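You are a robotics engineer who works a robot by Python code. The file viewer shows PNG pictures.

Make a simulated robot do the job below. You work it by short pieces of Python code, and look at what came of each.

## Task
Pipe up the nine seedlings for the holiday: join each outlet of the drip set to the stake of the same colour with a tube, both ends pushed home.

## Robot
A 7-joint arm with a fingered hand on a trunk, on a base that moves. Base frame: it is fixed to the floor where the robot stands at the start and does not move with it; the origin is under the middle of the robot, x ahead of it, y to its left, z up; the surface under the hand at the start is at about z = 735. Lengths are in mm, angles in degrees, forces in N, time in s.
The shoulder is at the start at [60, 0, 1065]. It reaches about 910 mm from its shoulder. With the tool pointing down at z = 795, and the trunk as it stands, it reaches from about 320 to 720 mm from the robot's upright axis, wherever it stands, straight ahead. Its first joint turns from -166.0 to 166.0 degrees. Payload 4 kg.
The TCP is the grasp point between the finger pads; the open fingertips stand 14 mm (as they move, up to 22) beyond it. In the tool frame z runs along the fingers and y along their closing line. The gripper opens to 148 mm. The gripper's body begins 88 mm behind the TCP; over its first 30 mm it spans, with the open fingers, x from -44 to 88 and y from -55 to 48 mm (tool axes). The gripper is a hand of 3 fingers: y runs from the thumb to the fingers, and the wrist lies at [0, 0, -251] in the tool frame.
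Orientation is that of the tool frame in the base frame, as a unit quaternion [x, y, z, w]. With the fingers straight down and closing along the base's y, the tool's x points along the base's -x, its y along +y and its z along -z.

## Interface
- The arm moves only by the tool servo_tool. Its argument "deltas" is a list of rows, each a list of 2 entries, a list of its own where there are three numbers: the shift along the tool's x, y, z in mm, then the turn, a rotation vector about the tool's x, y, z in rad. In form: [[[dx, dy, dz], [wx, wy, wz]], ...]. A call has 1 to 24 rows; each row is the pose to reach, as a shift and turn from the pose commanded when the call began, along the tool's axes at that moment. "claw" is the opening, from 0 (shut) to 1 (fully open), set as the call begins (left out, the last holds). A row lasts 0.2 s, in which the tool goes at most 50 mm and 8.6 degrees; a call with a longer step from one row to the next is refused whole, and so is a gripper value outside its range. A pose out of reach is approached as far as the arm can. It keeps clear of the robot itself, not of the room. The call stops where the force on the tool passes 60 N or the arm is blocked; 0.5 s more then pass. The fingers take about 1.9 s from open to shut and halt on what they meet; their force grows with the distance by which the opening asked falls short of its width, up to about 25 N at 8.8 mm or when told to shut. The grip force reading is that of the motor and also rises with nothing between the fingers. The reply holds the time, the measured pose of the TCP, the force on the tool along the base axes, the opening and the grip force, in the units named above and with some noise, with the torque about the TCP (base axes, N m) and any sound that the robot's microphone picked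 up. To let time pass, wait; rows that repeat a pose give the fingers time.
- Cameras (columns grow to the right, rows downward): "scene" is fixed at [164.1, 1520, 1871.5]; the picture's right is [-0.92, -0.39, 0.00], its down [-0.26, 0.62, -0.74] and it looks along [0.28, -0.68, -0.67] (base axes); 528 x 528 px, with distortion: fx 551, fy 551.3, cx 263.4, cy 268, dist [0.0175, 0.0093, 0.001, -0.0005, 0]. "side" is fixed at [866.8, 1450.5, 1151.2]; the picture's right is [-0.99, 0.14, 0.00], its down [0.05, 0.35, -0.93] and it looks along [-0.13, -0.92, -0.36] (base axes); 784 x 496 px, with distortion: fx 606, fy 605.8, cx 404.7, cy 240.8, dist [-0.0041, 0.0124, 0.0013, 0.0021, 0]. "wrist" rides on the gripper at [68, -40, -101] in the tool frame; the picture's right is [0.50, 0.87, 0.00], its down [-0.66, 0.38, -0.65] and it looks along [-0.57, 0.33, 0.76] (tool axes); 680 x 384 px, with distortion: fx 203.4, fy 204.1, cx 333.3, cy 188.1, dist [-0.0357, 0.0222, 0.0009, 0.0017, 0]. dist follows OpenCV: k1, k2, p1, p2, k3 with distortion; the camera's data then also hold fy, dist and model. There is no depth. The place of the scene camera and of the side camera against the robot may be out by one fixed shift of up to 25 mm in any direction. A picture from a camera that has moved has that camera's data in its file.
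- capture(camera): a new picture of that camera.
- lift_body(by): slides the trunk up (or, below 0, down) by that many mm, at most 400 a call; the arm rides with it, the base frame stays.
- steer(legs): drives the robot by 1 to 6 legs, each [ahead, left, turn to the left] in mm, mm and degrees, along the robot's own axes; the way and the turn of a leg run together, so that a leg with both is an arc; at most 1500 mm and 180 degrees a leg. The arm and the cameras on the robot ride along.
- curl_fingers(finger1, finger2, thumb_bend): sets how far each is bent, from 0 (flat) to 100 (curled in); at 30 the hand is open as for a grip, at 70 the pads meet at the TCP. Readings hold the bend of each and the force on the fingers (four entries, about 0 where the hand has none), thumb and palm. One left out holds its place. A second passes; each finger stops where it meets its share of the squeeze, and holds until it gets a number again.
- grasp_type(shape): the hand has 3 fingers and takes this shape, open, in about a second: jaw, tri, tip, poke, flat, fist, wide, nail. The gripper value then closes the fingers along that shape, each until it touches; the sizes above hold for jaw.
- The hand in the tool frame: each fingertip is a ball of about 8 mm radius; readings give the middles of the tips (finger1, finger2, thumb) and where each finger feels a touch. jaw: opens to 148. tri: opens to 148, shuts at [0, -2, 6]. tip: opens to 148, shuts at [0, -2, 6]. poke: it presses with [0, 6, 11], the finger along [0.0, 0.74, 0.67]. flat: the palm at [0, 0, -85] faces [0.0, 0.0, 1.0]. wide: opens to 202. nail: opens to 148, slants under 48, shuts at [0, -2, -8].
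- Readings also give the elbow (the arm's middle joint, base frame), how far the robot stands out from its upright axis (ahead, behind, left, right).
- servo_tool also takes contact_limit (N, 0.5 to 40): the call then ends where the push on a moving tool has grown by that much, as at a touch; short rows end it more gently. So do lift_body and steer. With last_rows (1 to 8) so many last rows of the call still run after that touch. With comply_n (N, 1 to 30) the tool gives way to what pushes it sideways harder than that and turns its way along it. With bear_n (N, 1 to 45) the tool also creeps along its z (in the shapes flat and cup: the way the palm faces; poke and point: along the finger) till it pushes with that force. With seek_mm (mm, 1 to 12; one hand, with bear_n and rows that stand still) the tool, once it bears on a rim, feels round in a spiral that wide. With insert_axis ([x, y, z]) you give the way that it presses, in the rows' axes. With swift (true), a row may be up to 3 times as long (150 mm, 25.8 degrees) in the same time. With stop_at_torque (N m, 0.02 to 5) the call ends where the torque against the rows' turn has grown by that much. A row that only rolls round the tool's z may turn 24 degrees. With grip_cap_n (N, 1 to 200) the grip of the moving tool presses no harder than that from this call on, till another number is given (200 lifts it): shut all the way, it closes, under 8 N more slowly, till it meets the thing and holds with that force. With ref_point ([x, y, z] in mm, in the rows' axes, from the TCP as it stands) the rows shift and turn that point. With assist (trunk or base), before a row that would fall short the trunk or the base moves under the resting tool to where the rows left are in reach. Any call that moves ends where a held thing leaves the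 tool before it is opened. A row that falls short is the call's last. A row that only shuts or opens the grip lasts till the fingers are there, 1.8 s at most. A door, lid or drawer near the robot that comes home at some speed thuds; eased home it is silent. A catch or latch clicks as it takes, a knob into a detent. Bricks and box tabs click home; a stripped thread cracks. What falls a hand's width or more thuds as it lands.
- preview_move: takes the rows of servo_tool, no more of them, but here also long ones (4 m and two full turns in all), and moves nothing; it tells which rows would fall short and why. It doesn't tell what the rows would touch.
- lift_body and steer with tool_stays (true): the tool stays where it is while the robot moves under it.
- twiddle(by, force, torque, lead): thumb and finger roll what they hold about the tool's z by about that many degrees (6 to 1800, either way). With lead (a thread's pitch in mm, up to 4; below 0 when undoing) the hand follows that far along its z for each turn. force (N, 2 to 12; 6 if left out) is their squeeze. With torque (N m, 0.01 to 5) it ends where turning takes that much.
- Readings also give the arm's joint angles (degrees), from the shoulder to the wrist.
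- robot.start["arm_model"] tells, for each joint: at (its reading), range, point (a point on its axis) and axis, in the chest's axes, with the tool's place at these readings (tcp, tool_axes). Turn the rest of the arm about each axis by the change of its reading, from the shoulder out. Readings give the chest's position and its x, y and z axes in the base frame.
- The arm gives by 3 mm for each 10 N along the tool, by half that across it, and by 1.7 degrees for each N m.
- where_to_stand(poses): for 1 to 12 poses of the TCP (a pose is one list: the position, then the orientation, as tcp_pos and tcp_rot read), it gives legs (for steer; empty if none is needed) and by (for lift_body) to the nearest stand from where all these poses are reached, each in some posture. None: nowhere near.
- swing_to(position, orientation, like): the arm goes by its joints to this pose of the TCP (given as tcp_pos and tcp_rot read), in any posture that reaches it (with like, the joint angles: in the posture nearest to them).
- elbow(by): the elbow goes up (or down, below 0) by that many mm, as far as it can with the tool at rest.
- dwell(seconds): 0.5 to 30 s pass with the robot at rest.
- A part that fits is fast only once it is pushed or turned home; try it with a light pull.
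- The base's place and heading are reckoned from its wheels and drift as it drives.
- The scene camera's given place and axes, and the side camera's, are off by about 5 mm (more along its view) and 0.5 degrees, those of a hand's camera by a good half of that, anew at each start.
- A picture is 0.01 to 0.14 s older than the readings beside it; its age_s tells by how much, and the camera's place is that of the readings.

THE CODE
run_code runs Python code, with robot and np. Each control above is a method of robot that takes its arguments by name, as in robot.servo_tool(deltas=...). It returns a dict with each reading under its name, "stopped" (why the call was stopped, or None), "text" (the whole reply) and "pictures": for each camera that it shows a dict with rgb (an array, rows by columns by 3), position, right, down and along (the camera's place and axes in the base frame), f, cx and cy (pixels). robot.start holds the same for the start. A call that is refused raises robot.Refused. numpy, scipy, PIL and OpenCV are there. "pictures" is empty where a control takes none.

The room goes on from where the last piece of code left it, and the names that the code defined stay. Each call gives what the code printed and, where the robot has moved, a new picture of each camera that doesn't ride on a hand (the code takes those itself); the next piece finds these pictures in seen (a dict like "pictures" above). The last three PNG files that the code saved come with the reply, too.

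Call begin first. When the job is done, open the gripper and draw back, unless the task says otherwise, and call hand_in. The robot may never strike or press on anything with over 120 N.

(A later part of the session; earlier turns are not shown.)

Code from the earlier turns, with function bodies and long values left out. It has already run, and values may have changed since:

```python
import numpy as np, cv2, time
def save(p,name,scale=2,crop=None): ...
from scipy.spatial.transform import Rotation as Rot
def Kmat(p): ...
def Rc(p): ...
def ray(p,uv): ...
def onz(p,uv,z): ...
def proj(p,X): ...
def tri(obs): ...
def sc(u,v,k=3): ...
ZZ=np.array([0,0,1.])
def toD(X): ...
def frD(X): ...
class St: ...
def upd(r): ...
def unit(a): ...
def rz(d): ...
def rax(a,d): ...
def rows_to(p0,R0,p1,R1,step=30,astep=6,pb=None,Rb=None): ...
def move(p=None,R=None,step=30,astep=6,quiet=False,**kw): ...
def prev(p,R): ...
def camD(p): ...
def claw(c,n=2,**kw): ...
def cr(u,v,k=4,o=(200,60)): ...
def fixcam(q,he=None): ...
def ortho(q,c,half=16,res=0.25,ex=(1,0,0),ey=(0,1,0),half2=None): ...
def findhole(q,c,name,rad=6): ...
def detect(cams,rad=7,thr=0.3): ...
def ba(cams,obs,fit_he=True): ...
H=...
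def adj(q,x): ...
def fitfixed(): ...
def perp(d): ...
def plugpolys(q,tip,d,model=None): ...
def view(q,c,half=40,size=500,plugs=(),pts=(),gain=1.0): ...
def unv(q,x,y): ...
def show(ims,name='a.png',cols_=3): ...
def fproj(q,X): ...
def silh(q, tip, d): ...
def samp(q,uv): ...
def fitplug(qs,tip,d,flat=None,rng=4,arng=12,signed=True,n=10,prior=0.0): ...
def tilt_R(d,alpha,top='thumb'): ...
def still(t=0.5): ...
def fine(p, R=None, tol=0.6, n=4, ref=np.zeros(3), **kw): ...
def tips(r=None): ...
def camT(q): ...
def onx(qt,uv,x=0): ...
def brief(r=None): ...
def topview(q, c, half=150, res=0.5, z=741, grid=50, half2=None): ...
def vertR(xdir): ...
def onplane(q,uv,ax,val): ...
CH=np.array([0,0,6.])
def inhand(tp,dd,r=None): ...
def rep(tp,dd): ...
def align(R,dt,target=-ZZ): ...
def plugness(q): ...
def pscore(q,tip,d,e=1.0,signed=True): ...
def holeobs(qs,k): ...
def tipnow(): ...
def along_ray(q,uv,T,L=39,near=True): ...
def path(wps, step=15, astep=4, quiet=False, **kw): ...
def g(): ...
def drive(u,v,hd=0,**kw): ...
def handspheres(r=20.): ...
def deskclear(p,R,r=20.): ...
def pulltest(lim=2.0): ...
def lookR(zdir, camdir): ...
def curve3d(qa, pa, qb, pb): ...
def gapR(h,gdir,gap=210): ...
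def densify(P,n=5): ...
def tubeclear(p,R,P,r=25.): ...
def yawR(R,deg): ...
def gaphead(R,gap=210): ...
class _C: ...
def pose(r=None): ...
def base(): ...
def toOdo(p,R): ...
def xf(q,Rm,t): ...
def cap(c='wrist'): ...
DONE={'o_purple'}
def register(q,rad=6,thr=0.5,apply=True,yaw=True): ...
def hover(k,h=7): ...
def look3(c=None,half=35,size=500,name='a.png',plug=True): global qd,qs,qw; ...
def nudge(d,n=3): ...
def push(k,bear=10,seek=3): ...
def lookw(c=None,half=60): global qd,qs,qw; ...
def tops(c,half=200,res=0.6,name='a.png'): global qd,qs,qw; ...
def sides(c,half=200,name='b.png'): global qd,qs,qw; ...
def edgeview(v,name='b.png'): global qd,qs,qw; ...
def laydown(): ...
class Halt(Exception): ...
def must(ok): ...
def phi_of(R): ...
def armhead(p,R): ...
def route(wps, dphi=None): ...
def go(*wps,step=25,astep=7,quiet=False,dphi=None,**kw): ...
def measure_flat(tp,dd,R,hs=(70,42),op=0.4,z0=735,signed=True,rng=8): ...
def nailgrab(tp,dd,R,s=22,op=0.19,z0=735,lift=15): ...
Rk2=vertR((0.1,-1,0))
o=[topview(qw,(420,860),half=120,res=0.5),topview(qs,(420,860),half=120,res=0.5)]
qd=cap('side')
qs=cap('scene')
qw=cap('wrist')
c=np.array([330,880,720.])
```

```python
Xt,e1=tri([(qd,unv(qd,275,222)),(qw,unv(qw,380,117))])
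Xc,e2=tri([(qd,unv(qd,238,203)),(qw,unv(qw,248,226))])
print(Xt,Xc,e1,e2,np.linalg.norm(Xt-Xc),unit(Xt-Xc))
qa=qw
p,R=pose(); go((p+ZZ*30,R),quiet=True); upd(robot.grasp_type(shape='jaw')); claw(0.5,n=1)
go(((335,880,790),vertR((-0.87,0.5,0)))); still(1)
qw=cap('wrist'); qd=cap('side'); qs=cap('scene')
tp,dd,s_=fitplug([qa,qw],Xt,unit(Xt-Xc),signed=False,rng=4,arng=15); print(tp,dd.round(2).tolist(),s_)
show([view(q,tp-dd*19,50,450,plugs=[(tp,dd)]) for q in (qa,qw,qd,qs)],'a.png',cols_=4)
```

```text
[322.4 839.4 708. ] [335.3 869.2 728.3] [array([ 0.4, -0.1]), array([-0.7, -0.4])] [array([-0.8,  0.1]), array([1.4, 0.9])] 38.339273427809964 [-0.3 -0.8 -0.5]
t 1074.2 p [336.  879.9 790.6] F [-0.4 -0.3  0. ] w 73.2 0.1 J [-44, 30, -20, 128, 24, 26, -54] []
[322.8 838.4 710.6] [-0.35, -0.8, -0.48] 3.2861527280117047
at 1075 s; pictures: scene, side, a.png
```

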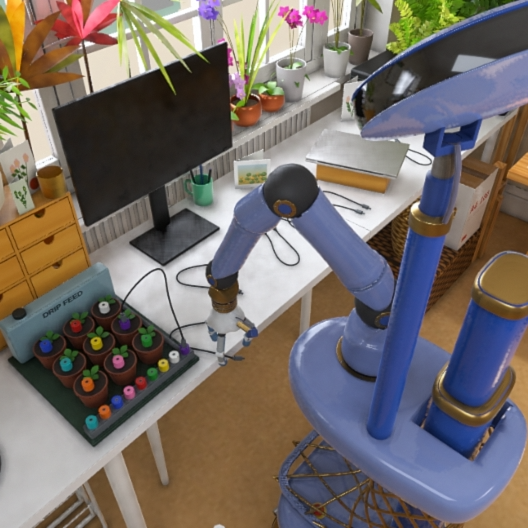

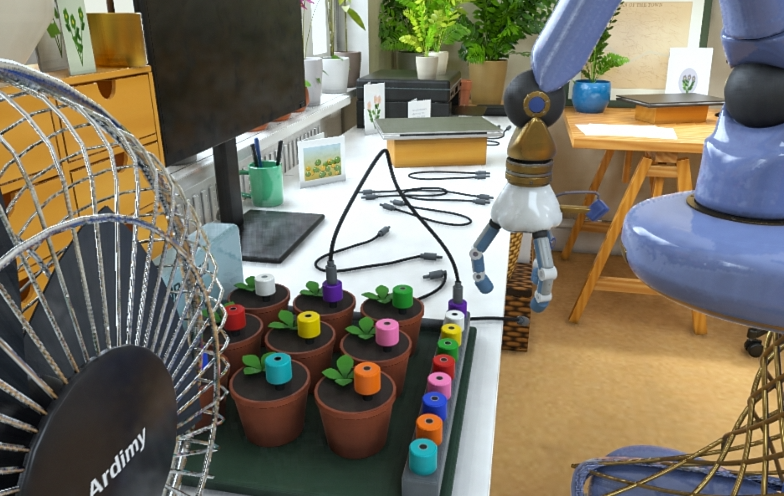

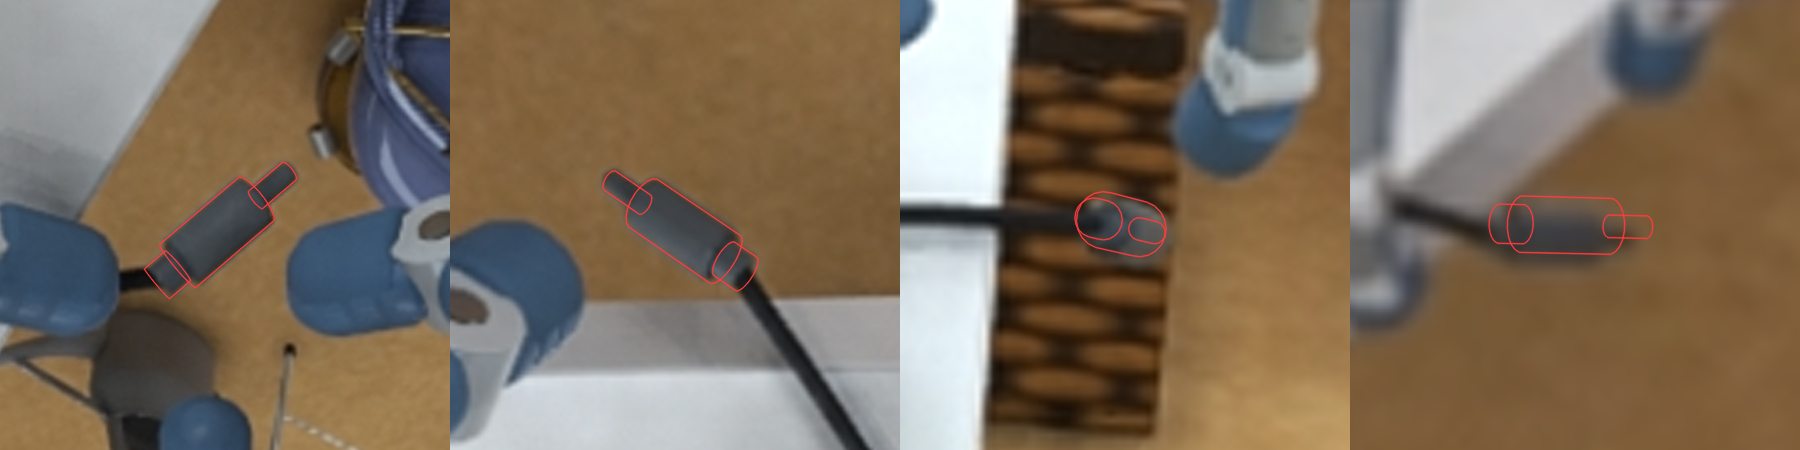

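```python
col=tp-dd*39
TB=np.array([col,col+unit((0.8,0.55,0.22))*30,(420,925,750),(480,955,757)])
def boxd(X,lo,hi):
    d=np.maximum(np.maximum(np.array(lo)-X,X-np.array(hi)),0); return np.linalg.norm(d,axis=1)
def setclear(p,R,r=20.):
    S=handspheres(r); X=p+S[:,:3]@R.T
    d=np.minimum(boxd(X,(388,930,700),(800,1290,752)),boxd(X,(396,942,700),(428,1260,772)))
    for k,h in H.items():
        top=h[2]+(30 if k in DONE else 0)
        d=np.minimum(d,np.hypot(np.maximum(np.linalg.norm(X[:,:2]-h[:2],axis=1)-11,0),np.maximum(X[:,2]-top,0)))
    d=d-S[:,3]; i=np.argmin(d); return d[i]
def scan(tp,dd,TB,s=25.5,r=22,n=12,maxth=40):
    c=tp-dd*s; out=[]
    for el in range(30,91,5):
        for az in range(0,360,10):
            h=np.array([np.cos(np.radians(el))*np.cos(np.radians(az)),np.cos(np.radians(el))*np.sin(np.radians(az)),np.sin(np.radians(el))])
            th=np.degrees(np.arccos(h@-dd))
            if th>maxth or th<3: continue
            for tw in (-20,0,20):
                R,gd=gapR(h,-dd,210); R=R@rz(tw); p=c-R@CH
                dc=min(deskclear(p,R,r)[0],setclear(p,R,r)); tc=min(tubeclear(p,R,TB,r)[0],tubeclear(p,R,TB,14.5)[0]+2)
                if dc>2 and tc>0: out.append((round(th,1),el,az,tw,round(float(dc),1),round(float(tc),1)))
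    out.sort(); 
    for o in out[:n]: print([float(x) for x in o])
scan(tp,dd,TB,n=30)
```

```text
[37.4, 35.0, 110.0, 0.0, 4.9, 7.3]
[37.9, 30.0, 110.0, 0.0, 3.9, 7.2]
[38.0, 45.0, 110.0, 20.0, 3.7, 5.0]
[39.1, 50.0, 110.0, 20.0, 2.7, 4.8]
at 1075 s; pictures: none, as the robot has not moved
```

```python
for cu,cz in [(336,729),(331,727),(326,724),(322,716),(325,700)]:
    c=np.array([cu,860,cz-14.5]); o=[]
    for tilt in (0,8,15):
        h=np.array([-np.sin(np.radians(tilt)),0,np.cos(np.radians(tilt))]); R,gd=gapR(h,(1,0,0),210)
        o.append([round(float(deskclear(c-R@CH,R@rz(a),19)[0]),1) for a in (0,15)])
    print(cu,cz,o)
go(((430,790,830),vertR((-0.87,0.5,0))))
tops((460,820),160,0.52,'b.png')
```

```text
336 729 [[-3.4, -10.0], [-1.1, -7.8], [0.9, -5.6]]
331 727 [[0.4, -6.3], [3.9, -2.8], [5.9, -0.6]]
326 724 [[4.2, -3.1], [8.9, 1.9], [10.9, 4.4]]
322 716 [[4.3, -3.6], [10.6, 3.3], [14.9, 8.4]]
325 700 [[-4.5, -13.0], [2.5, -7.2], [9.1, 0.1]]
t 1076.8 p [429.9 790.9 828.6] F [-0.2  0.2  0.2] w 73.2 0.0 J [-29, 31, -24, 116, 20, 38, -68] []
at 1077 s; pictures: scene, side, b.png
```

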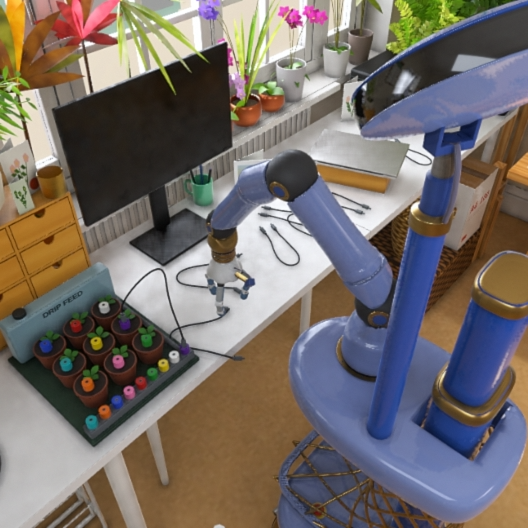

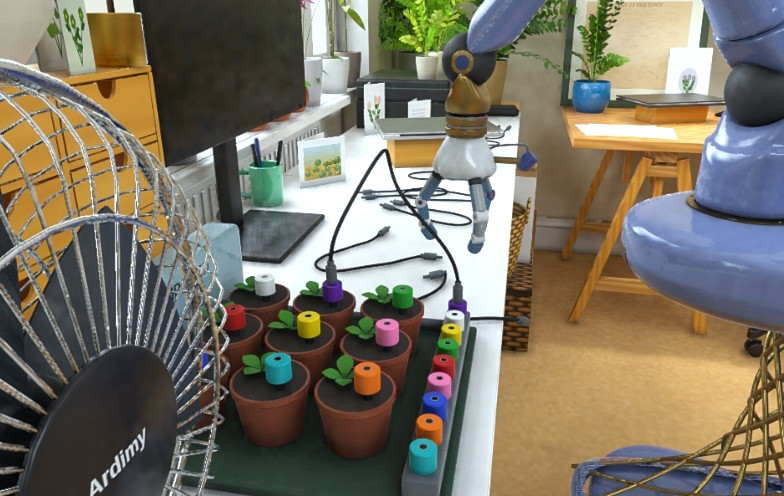

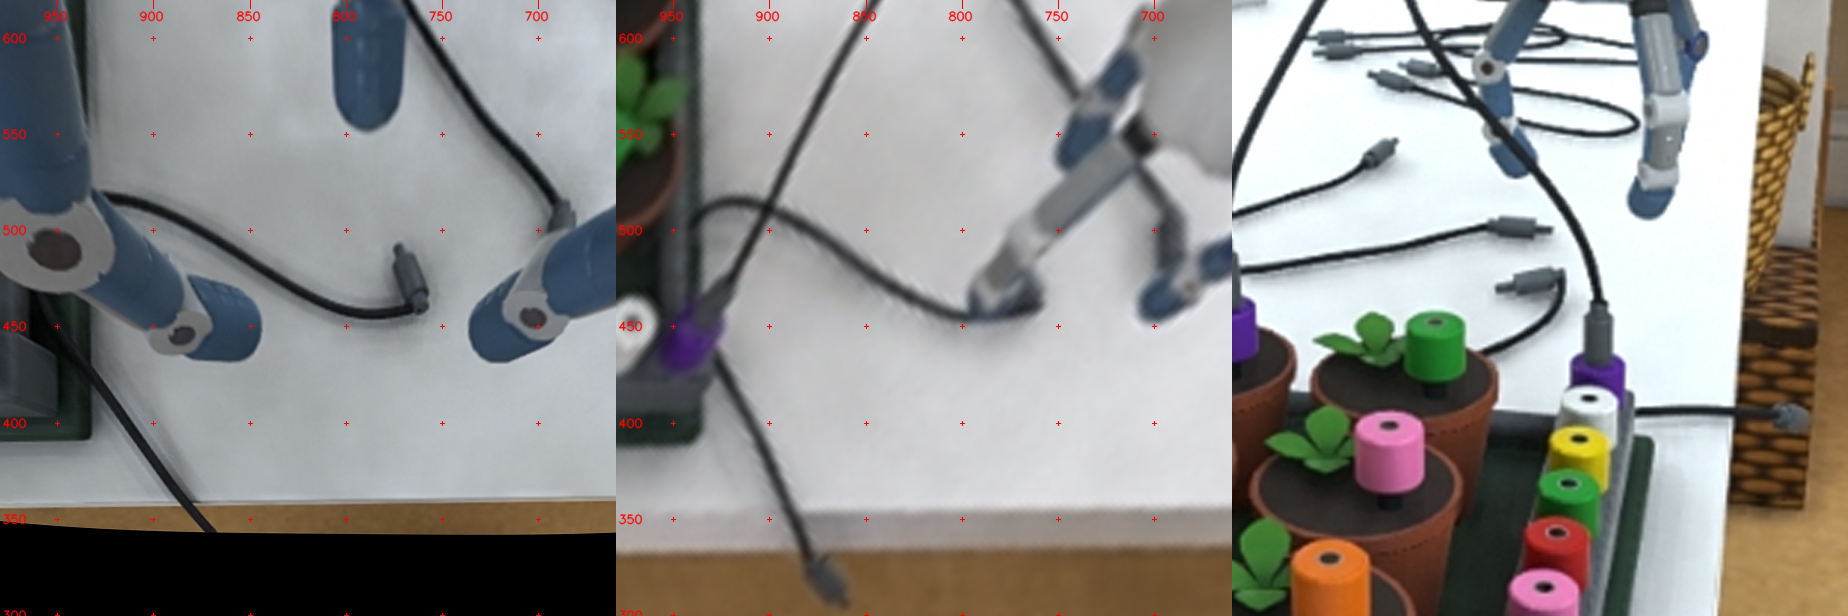

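```python
R=vertR((0.95,0.3,0))
tp,dd,s_=measure_flat((493,772),(0.95,0.3),R)
must(s_>2.5); must(nailgrab(tp,dd,R))
outs=[]
def snapY(c):
    global qw,qd,qs
    still(0.7); qd=cap('side'); qs=cap('scene'); qw=cap('wrist')
    outs.append([view(qd,c,60,330),view(qs,(440,830,750),170,330),view(qw,pose()[0],60,330)])
cY=np.array([340,870,725.]); snapY(cY)
p,R=pose()
for dz in (25,60):
    go((p+ZZ*dz,R),step=10,quiet=True); snapY(cY)
g(); show([x for i in range(3) for x in [o[i] for o in outs]],'b.png',cols_=len(outs))
```

```text
[494.4 774.3 742. ] [0.946, 0.323, 0.0] 3.34
[493.6 773.4 742. ] [0.945, 0.328, 0.0] 3.08
touch z -0.4 [[16.0, 10.8, -0.6], None, None]
w 14.2 [[9.9, 6.7, -10.4], [-10.6, 8.2, -9.3], [-0.3, -15.7, -7.8]] [2.5, 4.8, 0.0, 0.0, 5.8, 0.0] [[8.9, 1.4, -9.1], [-9.3, 2.7, -11.0], [1.1, -10.9, -8.7]]
w 13.5 [[9.1, 7.2, -10.2], [-11.1, 8.8, -8.9], [0.1, -17.7, -7.9]] [3.0, 5.0] 6.3
at 1102 s; pictures: scene, side, a.png, b.png
```

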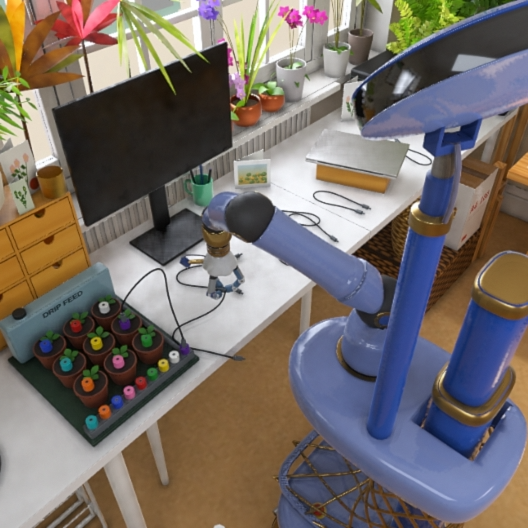

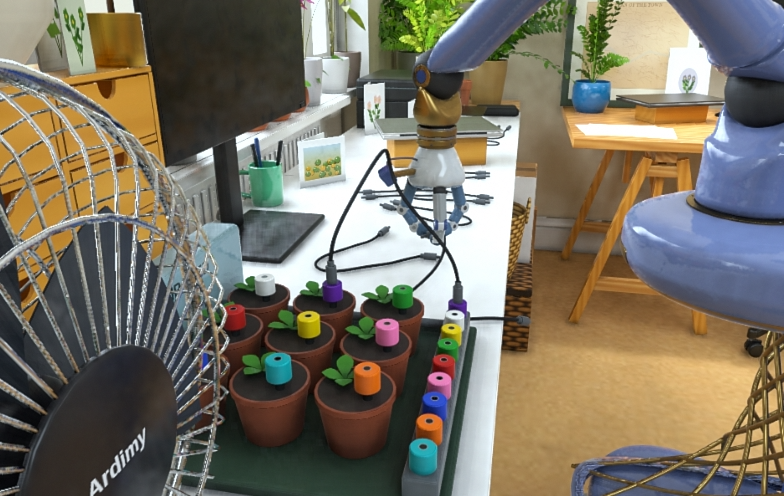

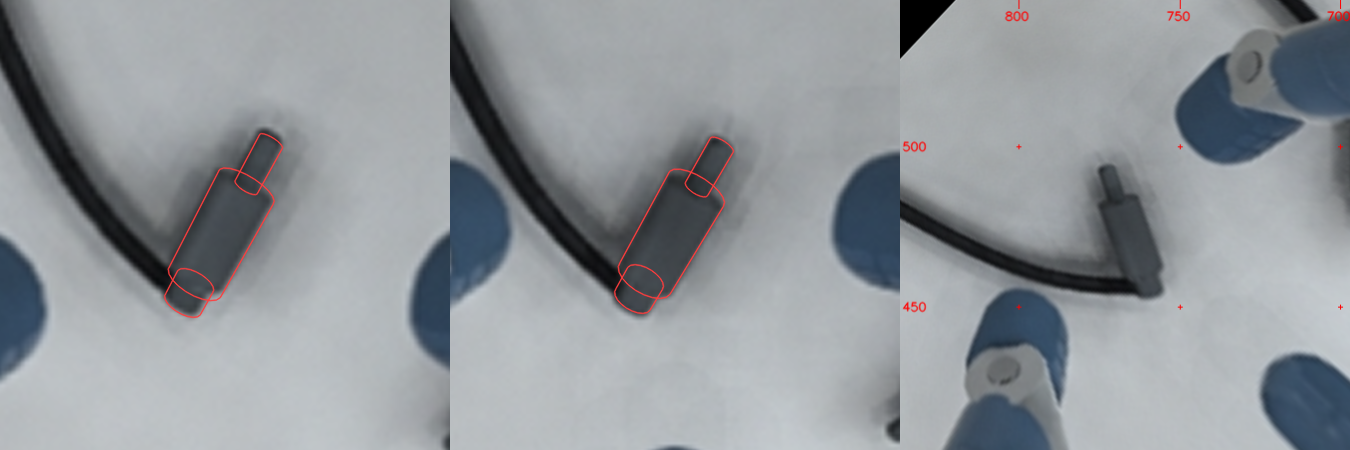

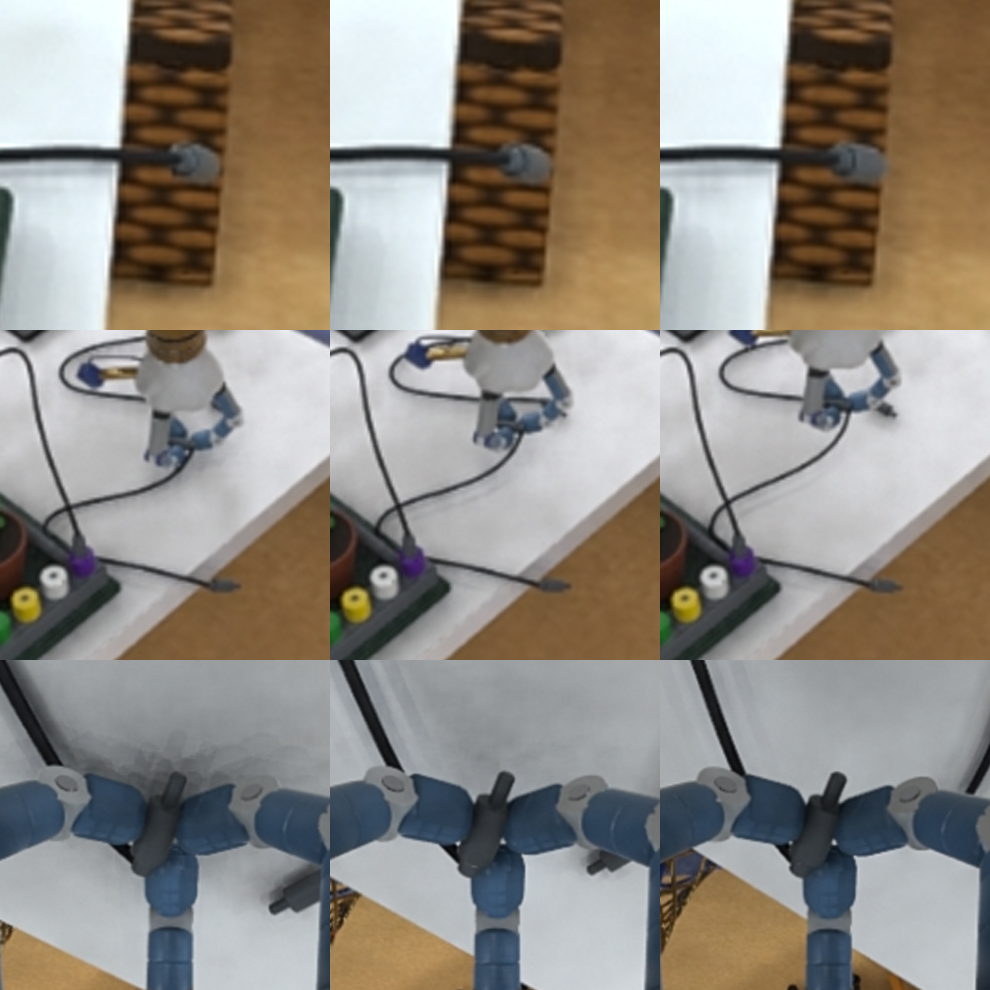

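```python
outs=[]; cY=np.array([340,860,700.])
for P in [(470,790,870),(450,810,930),(430,820,900)]:
    go((P,R),step=10,quiet=True); snapY(cY)
g(); show([x for i in range(3) for x in [o[i] for o in outs]],'b.png',cols_=len(outs))
```

```text
w 13.8 [[9.1, 7.2, -10.2], [-11.1, 8.8, -8.9], [0.1, -17.7, -7.9]] [3.0, 4.9] 6.3
at 1111 s; pictures: scene, side, b.png
```

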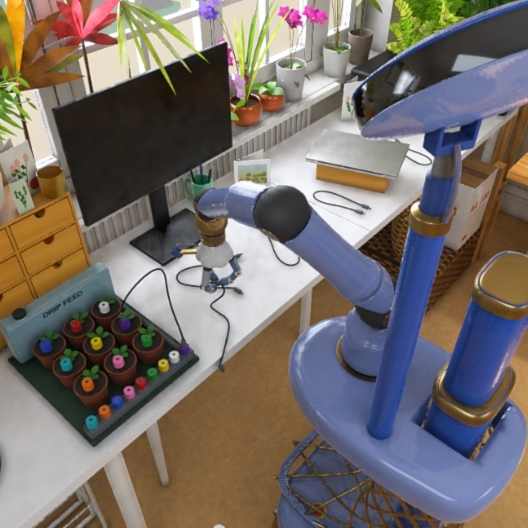

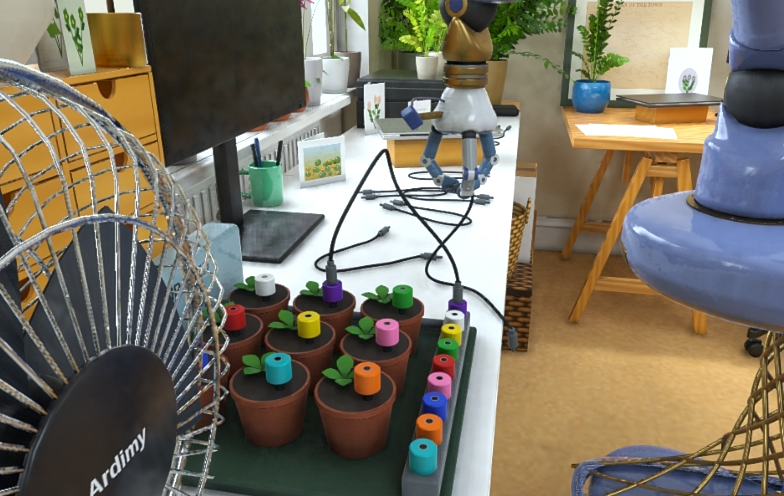

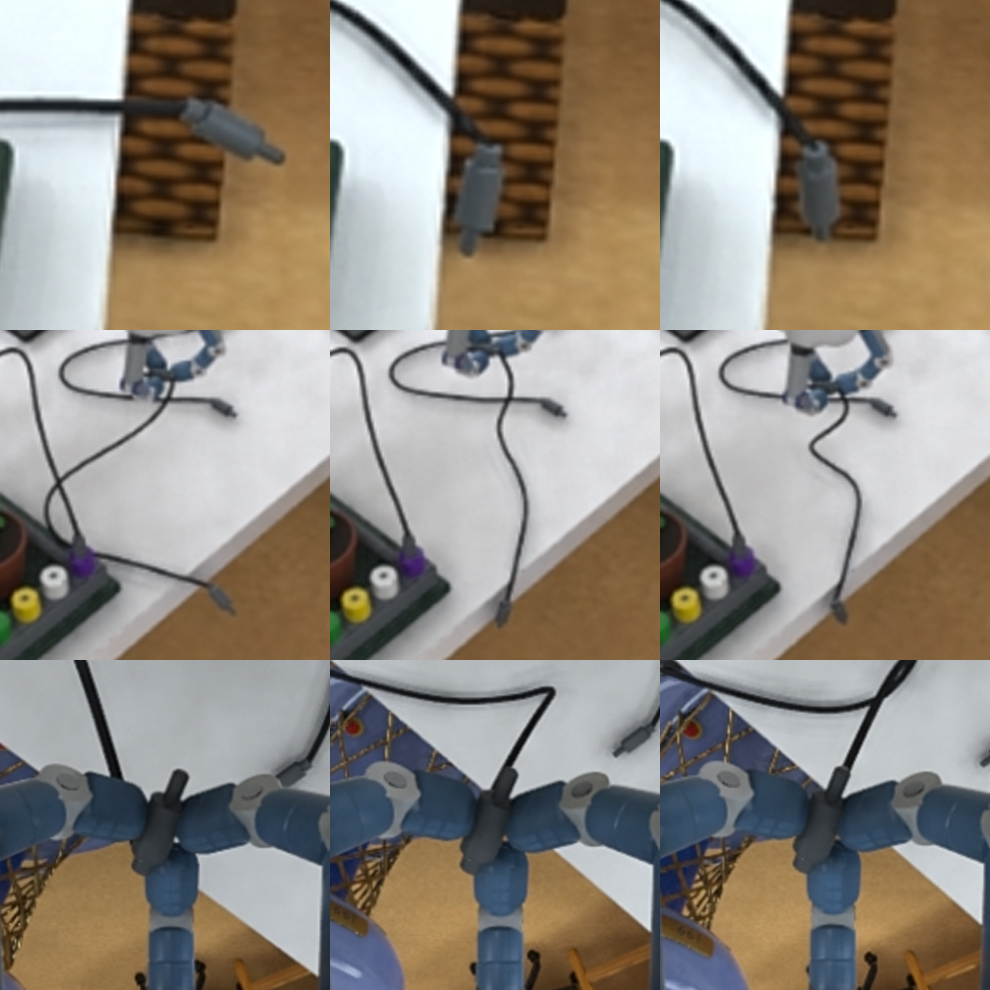

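```python
outs=[]; cY=np.array([340,870,690.])
for P in [(395,830,905),(370,835,890)]:
    go((P,R),step=8,quiet=True); snapY(cY)
g(); show([x for i in range(3) for x in [o[i] for o in outs]],'b.png',cols_=len(outs))
```

```text
w 13.7 [[9.1, 7.2, -10.2], [-11.1, 8.8, -8.9], [0.1, -17.7, -7.9]] [3.0, 4.9] 6.4
at 1115 s; pictures: scene, side, b.png
```

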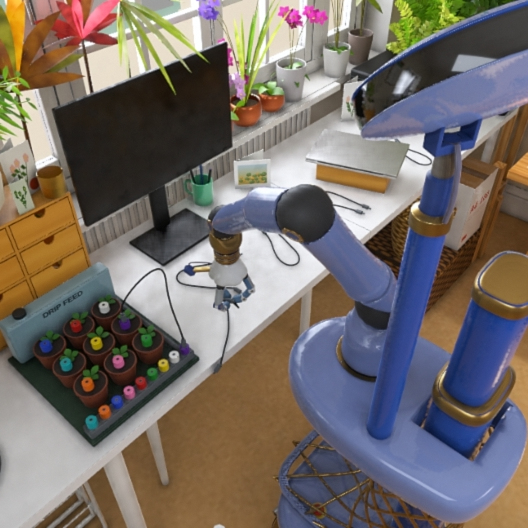

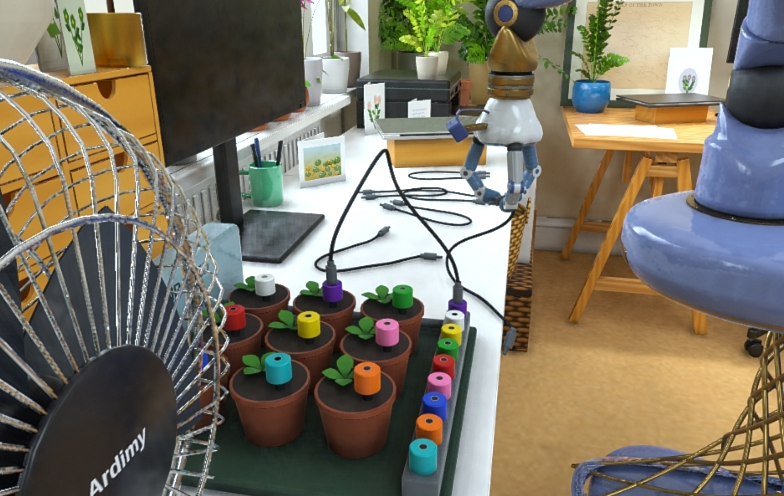

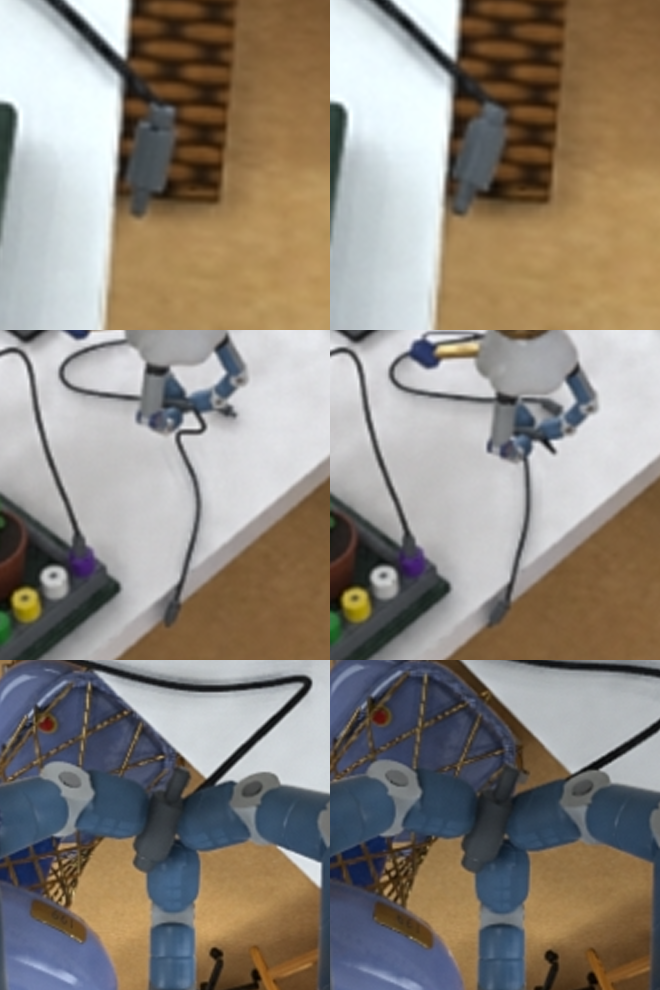

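```python
o=[]
for i in range(6):
    still(0.5+0.07*i); o.append(view(cap('side'),cY+ZZ*15,45,300))
show(o,'b.png',cols_=6)
```

```text
at 1119 s; pictures: scene, side, b.png
```

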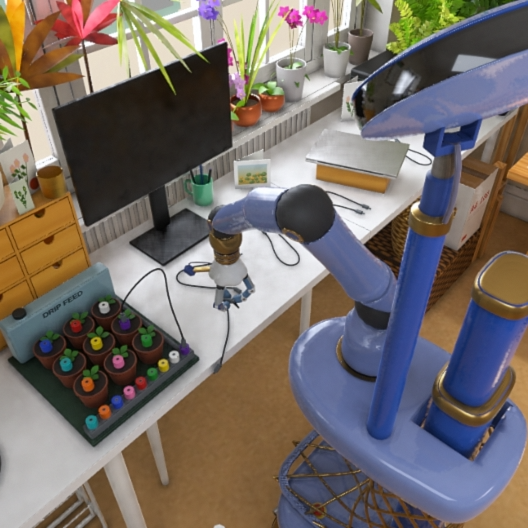

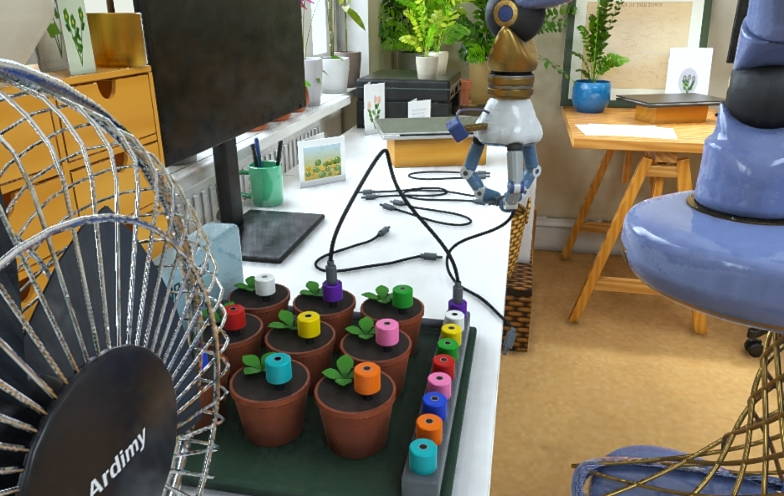

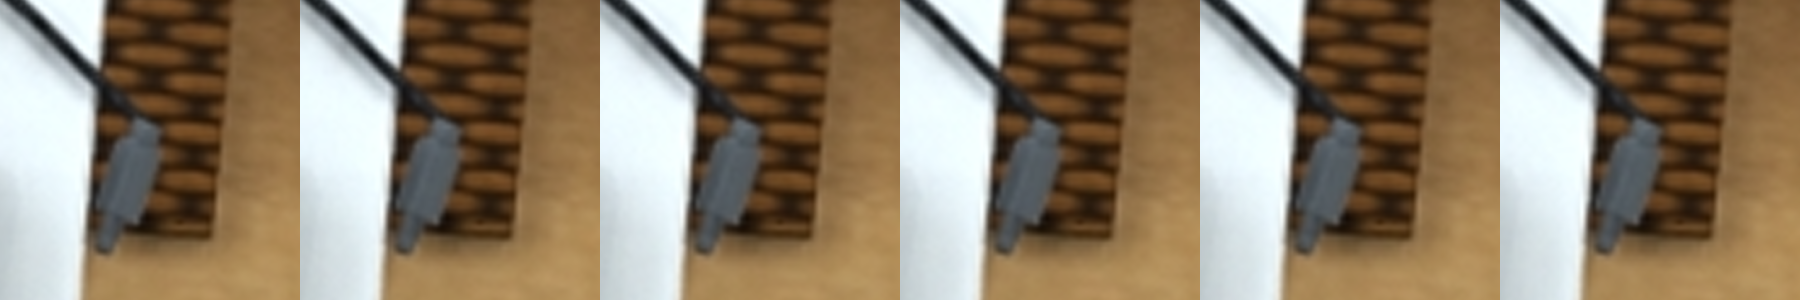

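```python
outs=[]; cY=np.array([340,850,700.])
for P in [(345,830,1000),(325,825,1090),(325,825,1055)]:
    go((P,R),step=12,quiet=True); snapY(cY)
g(); show([x for i in range(3) for x in [o[i] for o in outs]],'b.png',cols_=len(outs))
```

```text
w 13.5 [[9.1, 7.2, -10.2], [-11.1, 8.8, -8.9], [0.1, -17.7, -7.9]] [3.0, 4.7] 6.3
at 1129 s; pictures: scene, side, b.png
```

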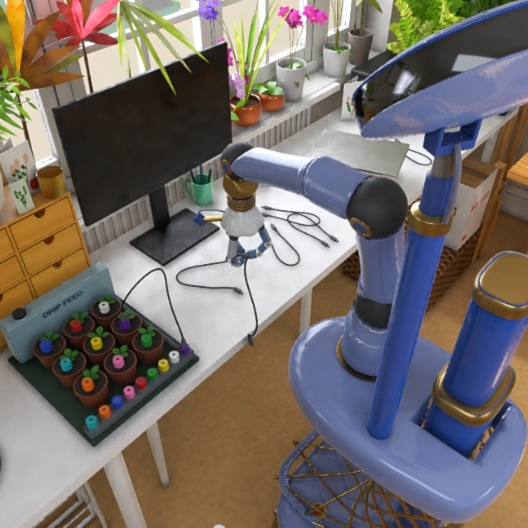

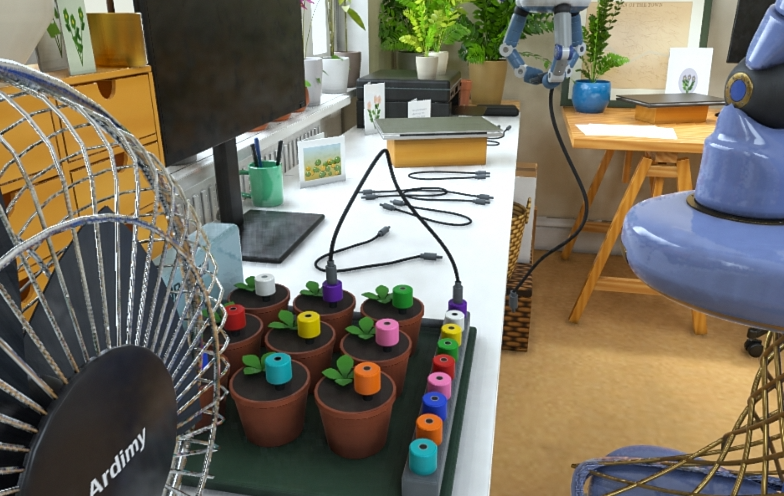

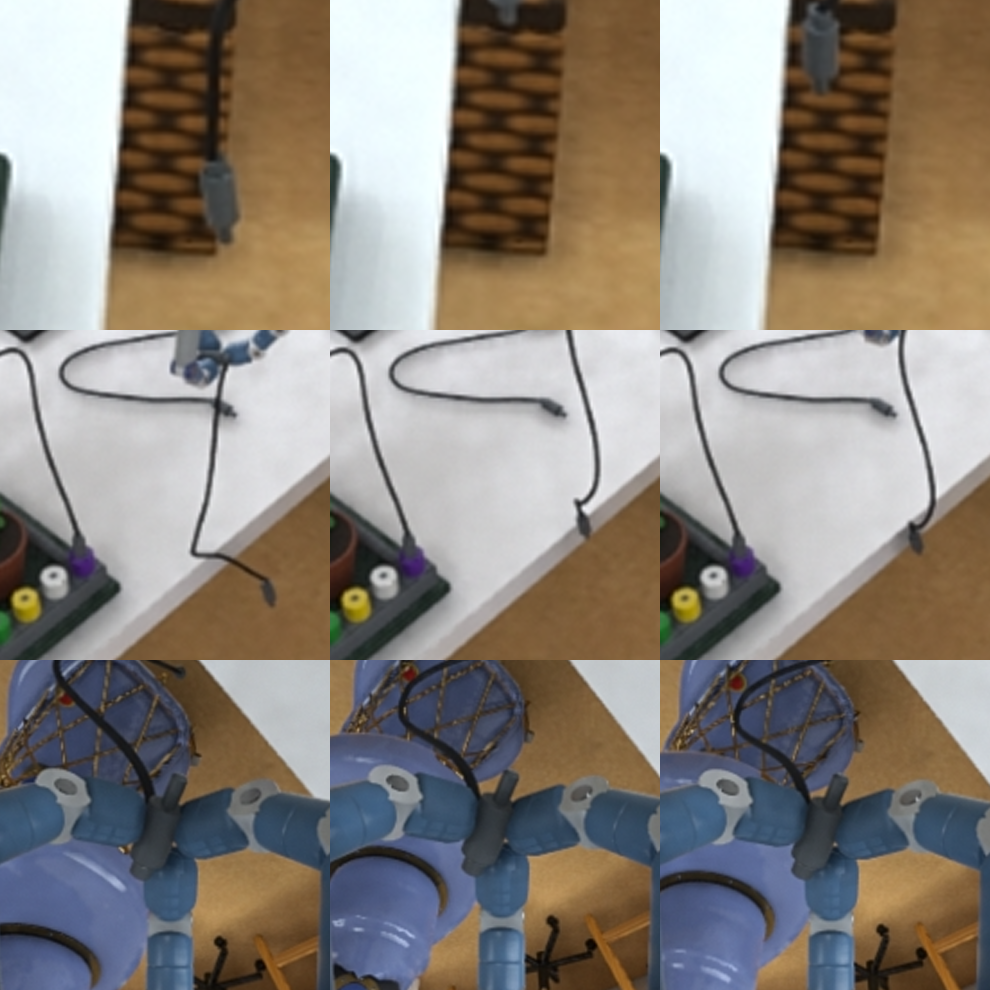

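```python
outs=[]; cY=np.array([340,810,700.])
for P in [(325,825,1005),(430,825,985),(520,825,900),(560,825,830)]:
    go((P,R),step=10,quiet=True); snapY(cY)
g(); show([x for i in range(2) for x in [o[i] for o in outs]],'b.png',cols_=len(outs))
```

```text
w 13.4 [[9.1, 7.2, -10.2], [-11.1, 8.8, -8.9], [0.3, -17.0, -7.2]] [3.1, 4.4] 6.3
at 1143 s; pictures: scene, side, b.png
```

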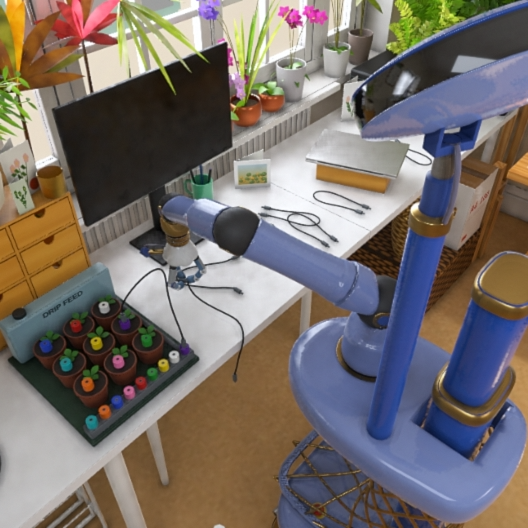

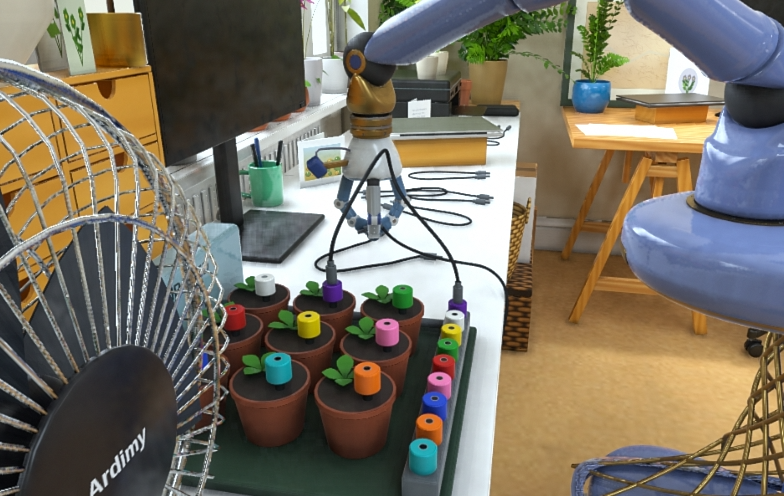

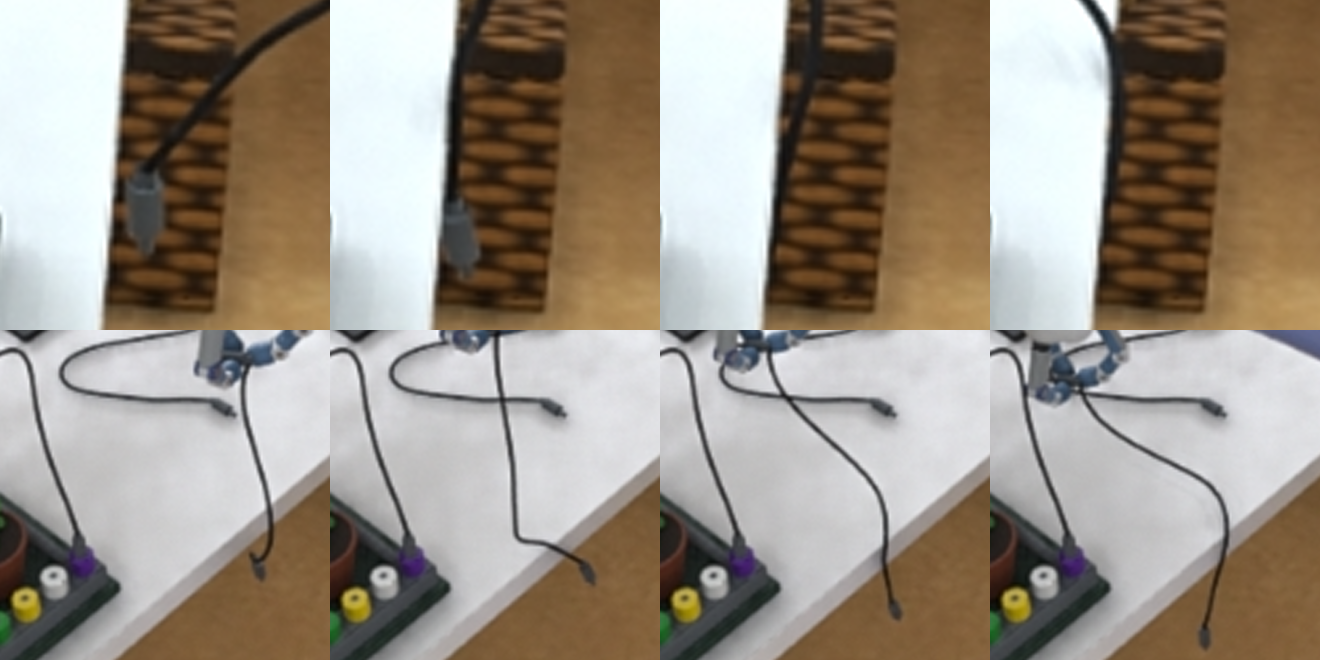

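```python
outs=[]; cY=np.array([340,810,700.])
for P in [(620,845,790),(655,855,765)]:
    go((P,R),step=8,quiet=True); snapY(cY)
g(); show([x for i in range(2) for x in [o[i] for o in outs]],'b.png',cols_=len(outs))
```

```text
w 13.4 [[9.1, 7.2, -10.2], [-11.4, 6.9, -9.7], [0.3, -17.0, -7.2]] [3.1, 4.3] 6.3
at 1150 s; pictures: scene, side, b.png
```

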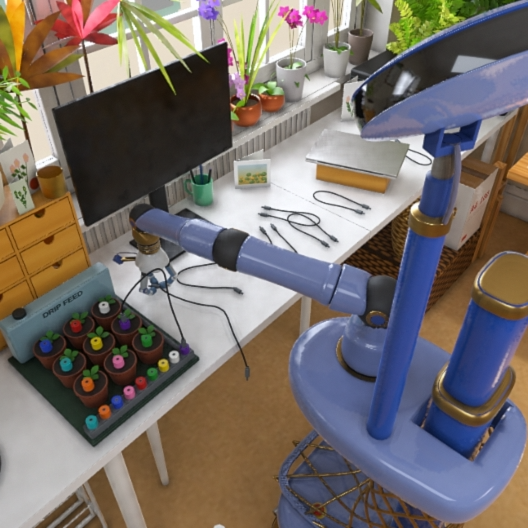

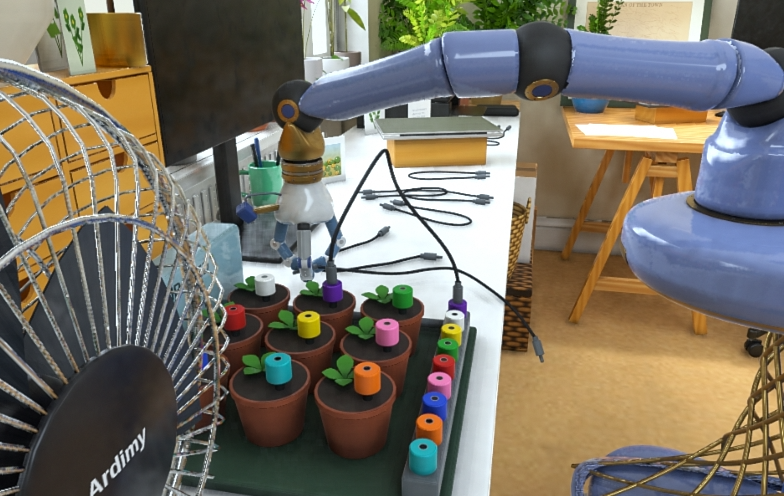

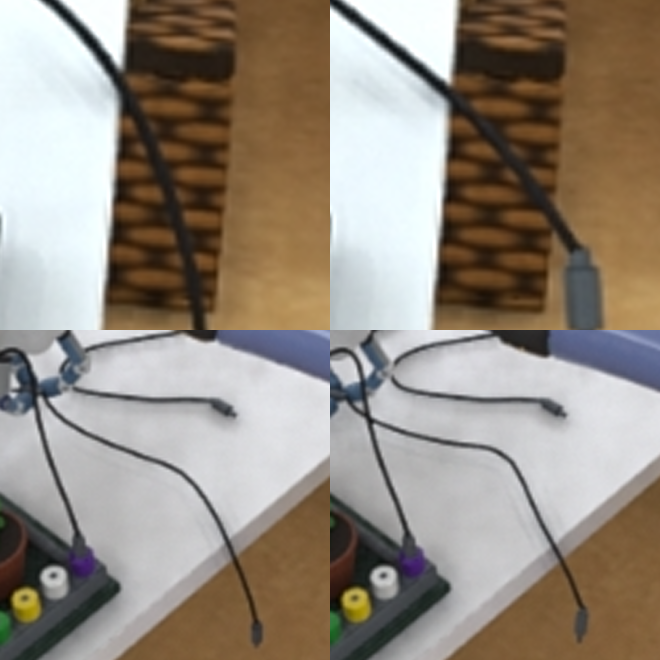

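```python
outs=[]
Rt=Rot.from_rotvec([0,-np.radians(20),0]).as_matrix()@vertR((0,1,0)); print(Rt[:,2])
for P in [(655,860,772),(680,860,768)]:
    go((P,Rt),step=6,astep=5); snapY(cY)
g(); show([x for i in range(2) for x in [o[i] for o in outs]],'b.png',cols_=len(outs))
```

```text
[ 0.3  0.  -0.9]
t 1157.1 p [653.9 859.3 770.3] F [0.4 0.3 0.1] w 12.9 6.4 J [-34, 62, -34, 76, 43, 34, -12] ['touch: [[8.1, 1.0, -9.3], [-7.0, 2.2, -9.7], [1.3, -11.1, -7.7]]']
t 1159.4 p [680.3 859.4 768.8] F [-0.6 -0.7 -0.6] w 12.8 6.7 J [-31, 66, -35, 68, 42, 38, -10] ['touch: [[8.5, 1.1, -8.9], [-6.8, 1.6, -10.0], [0.6, -11.1, -8.5]]']
w 12.8 [[9.6, 5.6, -10.1], [-10.3, 8.0, -8.7], [0.3, -17.0, -7.2]] [3.4, 5.1] 7.3
at 1160 s; pictures: scene, side, b.png
```

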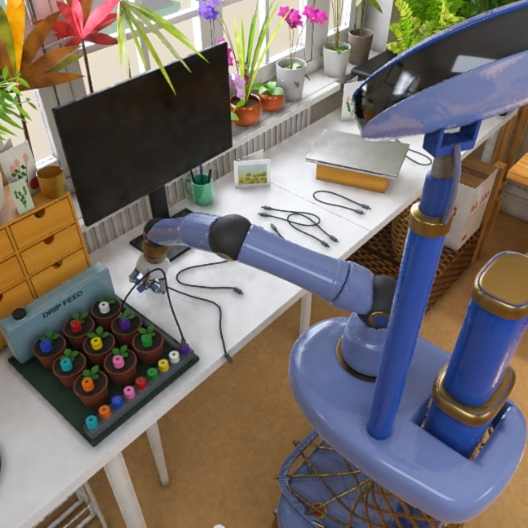

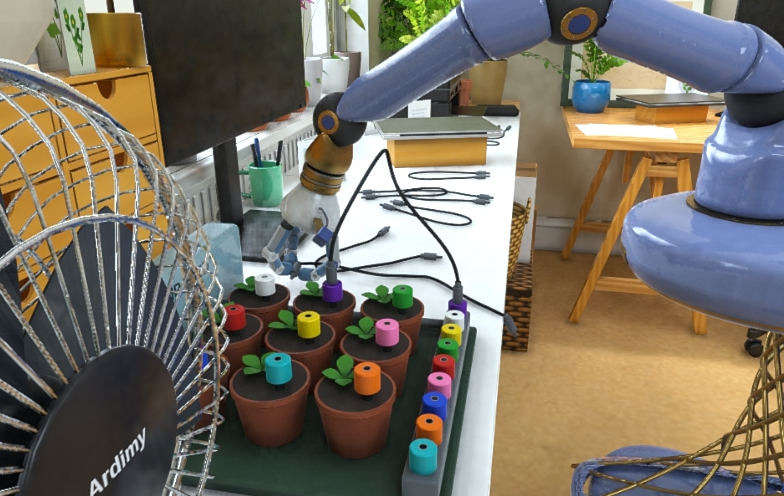

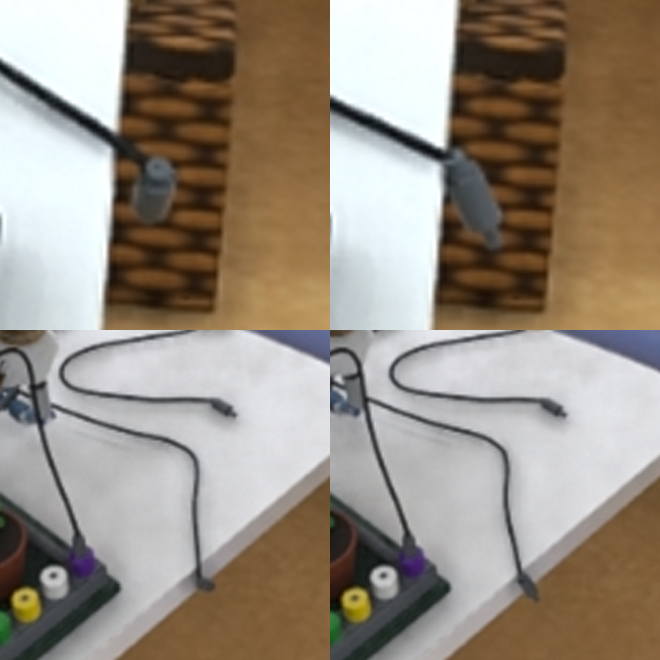

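```python
Rv90=vertR((0,1,0))
go(((610,850,800),Rv90),((580,840,950),Rv90),((530,830,1110),Rv90),step=12); still(1); g()
Rk3=vertR((-0.6,-0.8,0))
go(((540,830,1110),Rk3),dphi=-143,astep=6); still(1.5); g()
qd=cap('side'); qs=cap('scene')
show([view(qd,(520,830,900),230,550),view(qs,(520,830,900),230,550)],'b.png')
```

```text
t 1168.3 p [ 530.6  829.3 1109.5] F [-0.   0.3  0.3] w 12.2 6.3 J [-35, 34, -45, 60, 24, 94, -2] ['touch: [[8.4, 1.8, -8.9], [-5.9, 2.1, -10.0], [0.8, -10.6, -8.3]]']
w 12.2 [[9.6, 5.6, -10.1], [-8.3, 7.7, -8.4], [0.1, -16.2, -6.9]] [3.7, 4.6] 6.7
t 1174.9 p [ 539.9  832.6 1110.1] F [-0.1 -0.3  0.5] w 12.3 7.2 J [-21, 32, -17, 56, 9, 93, -136] ['touch: [[6.8, 1.1, -9.2], [-6.6, 3.0, -10.6], [1.2, -10.8, -8.2]]']
w 11.5 [[7.5, 7.4, -10.3], [-8.3, 7.7, -8.4], [0.1, -16.2, -6.9]] [4.3, 5.4] 7.8
at 1176 s; pictures: scene, side, b.png
```

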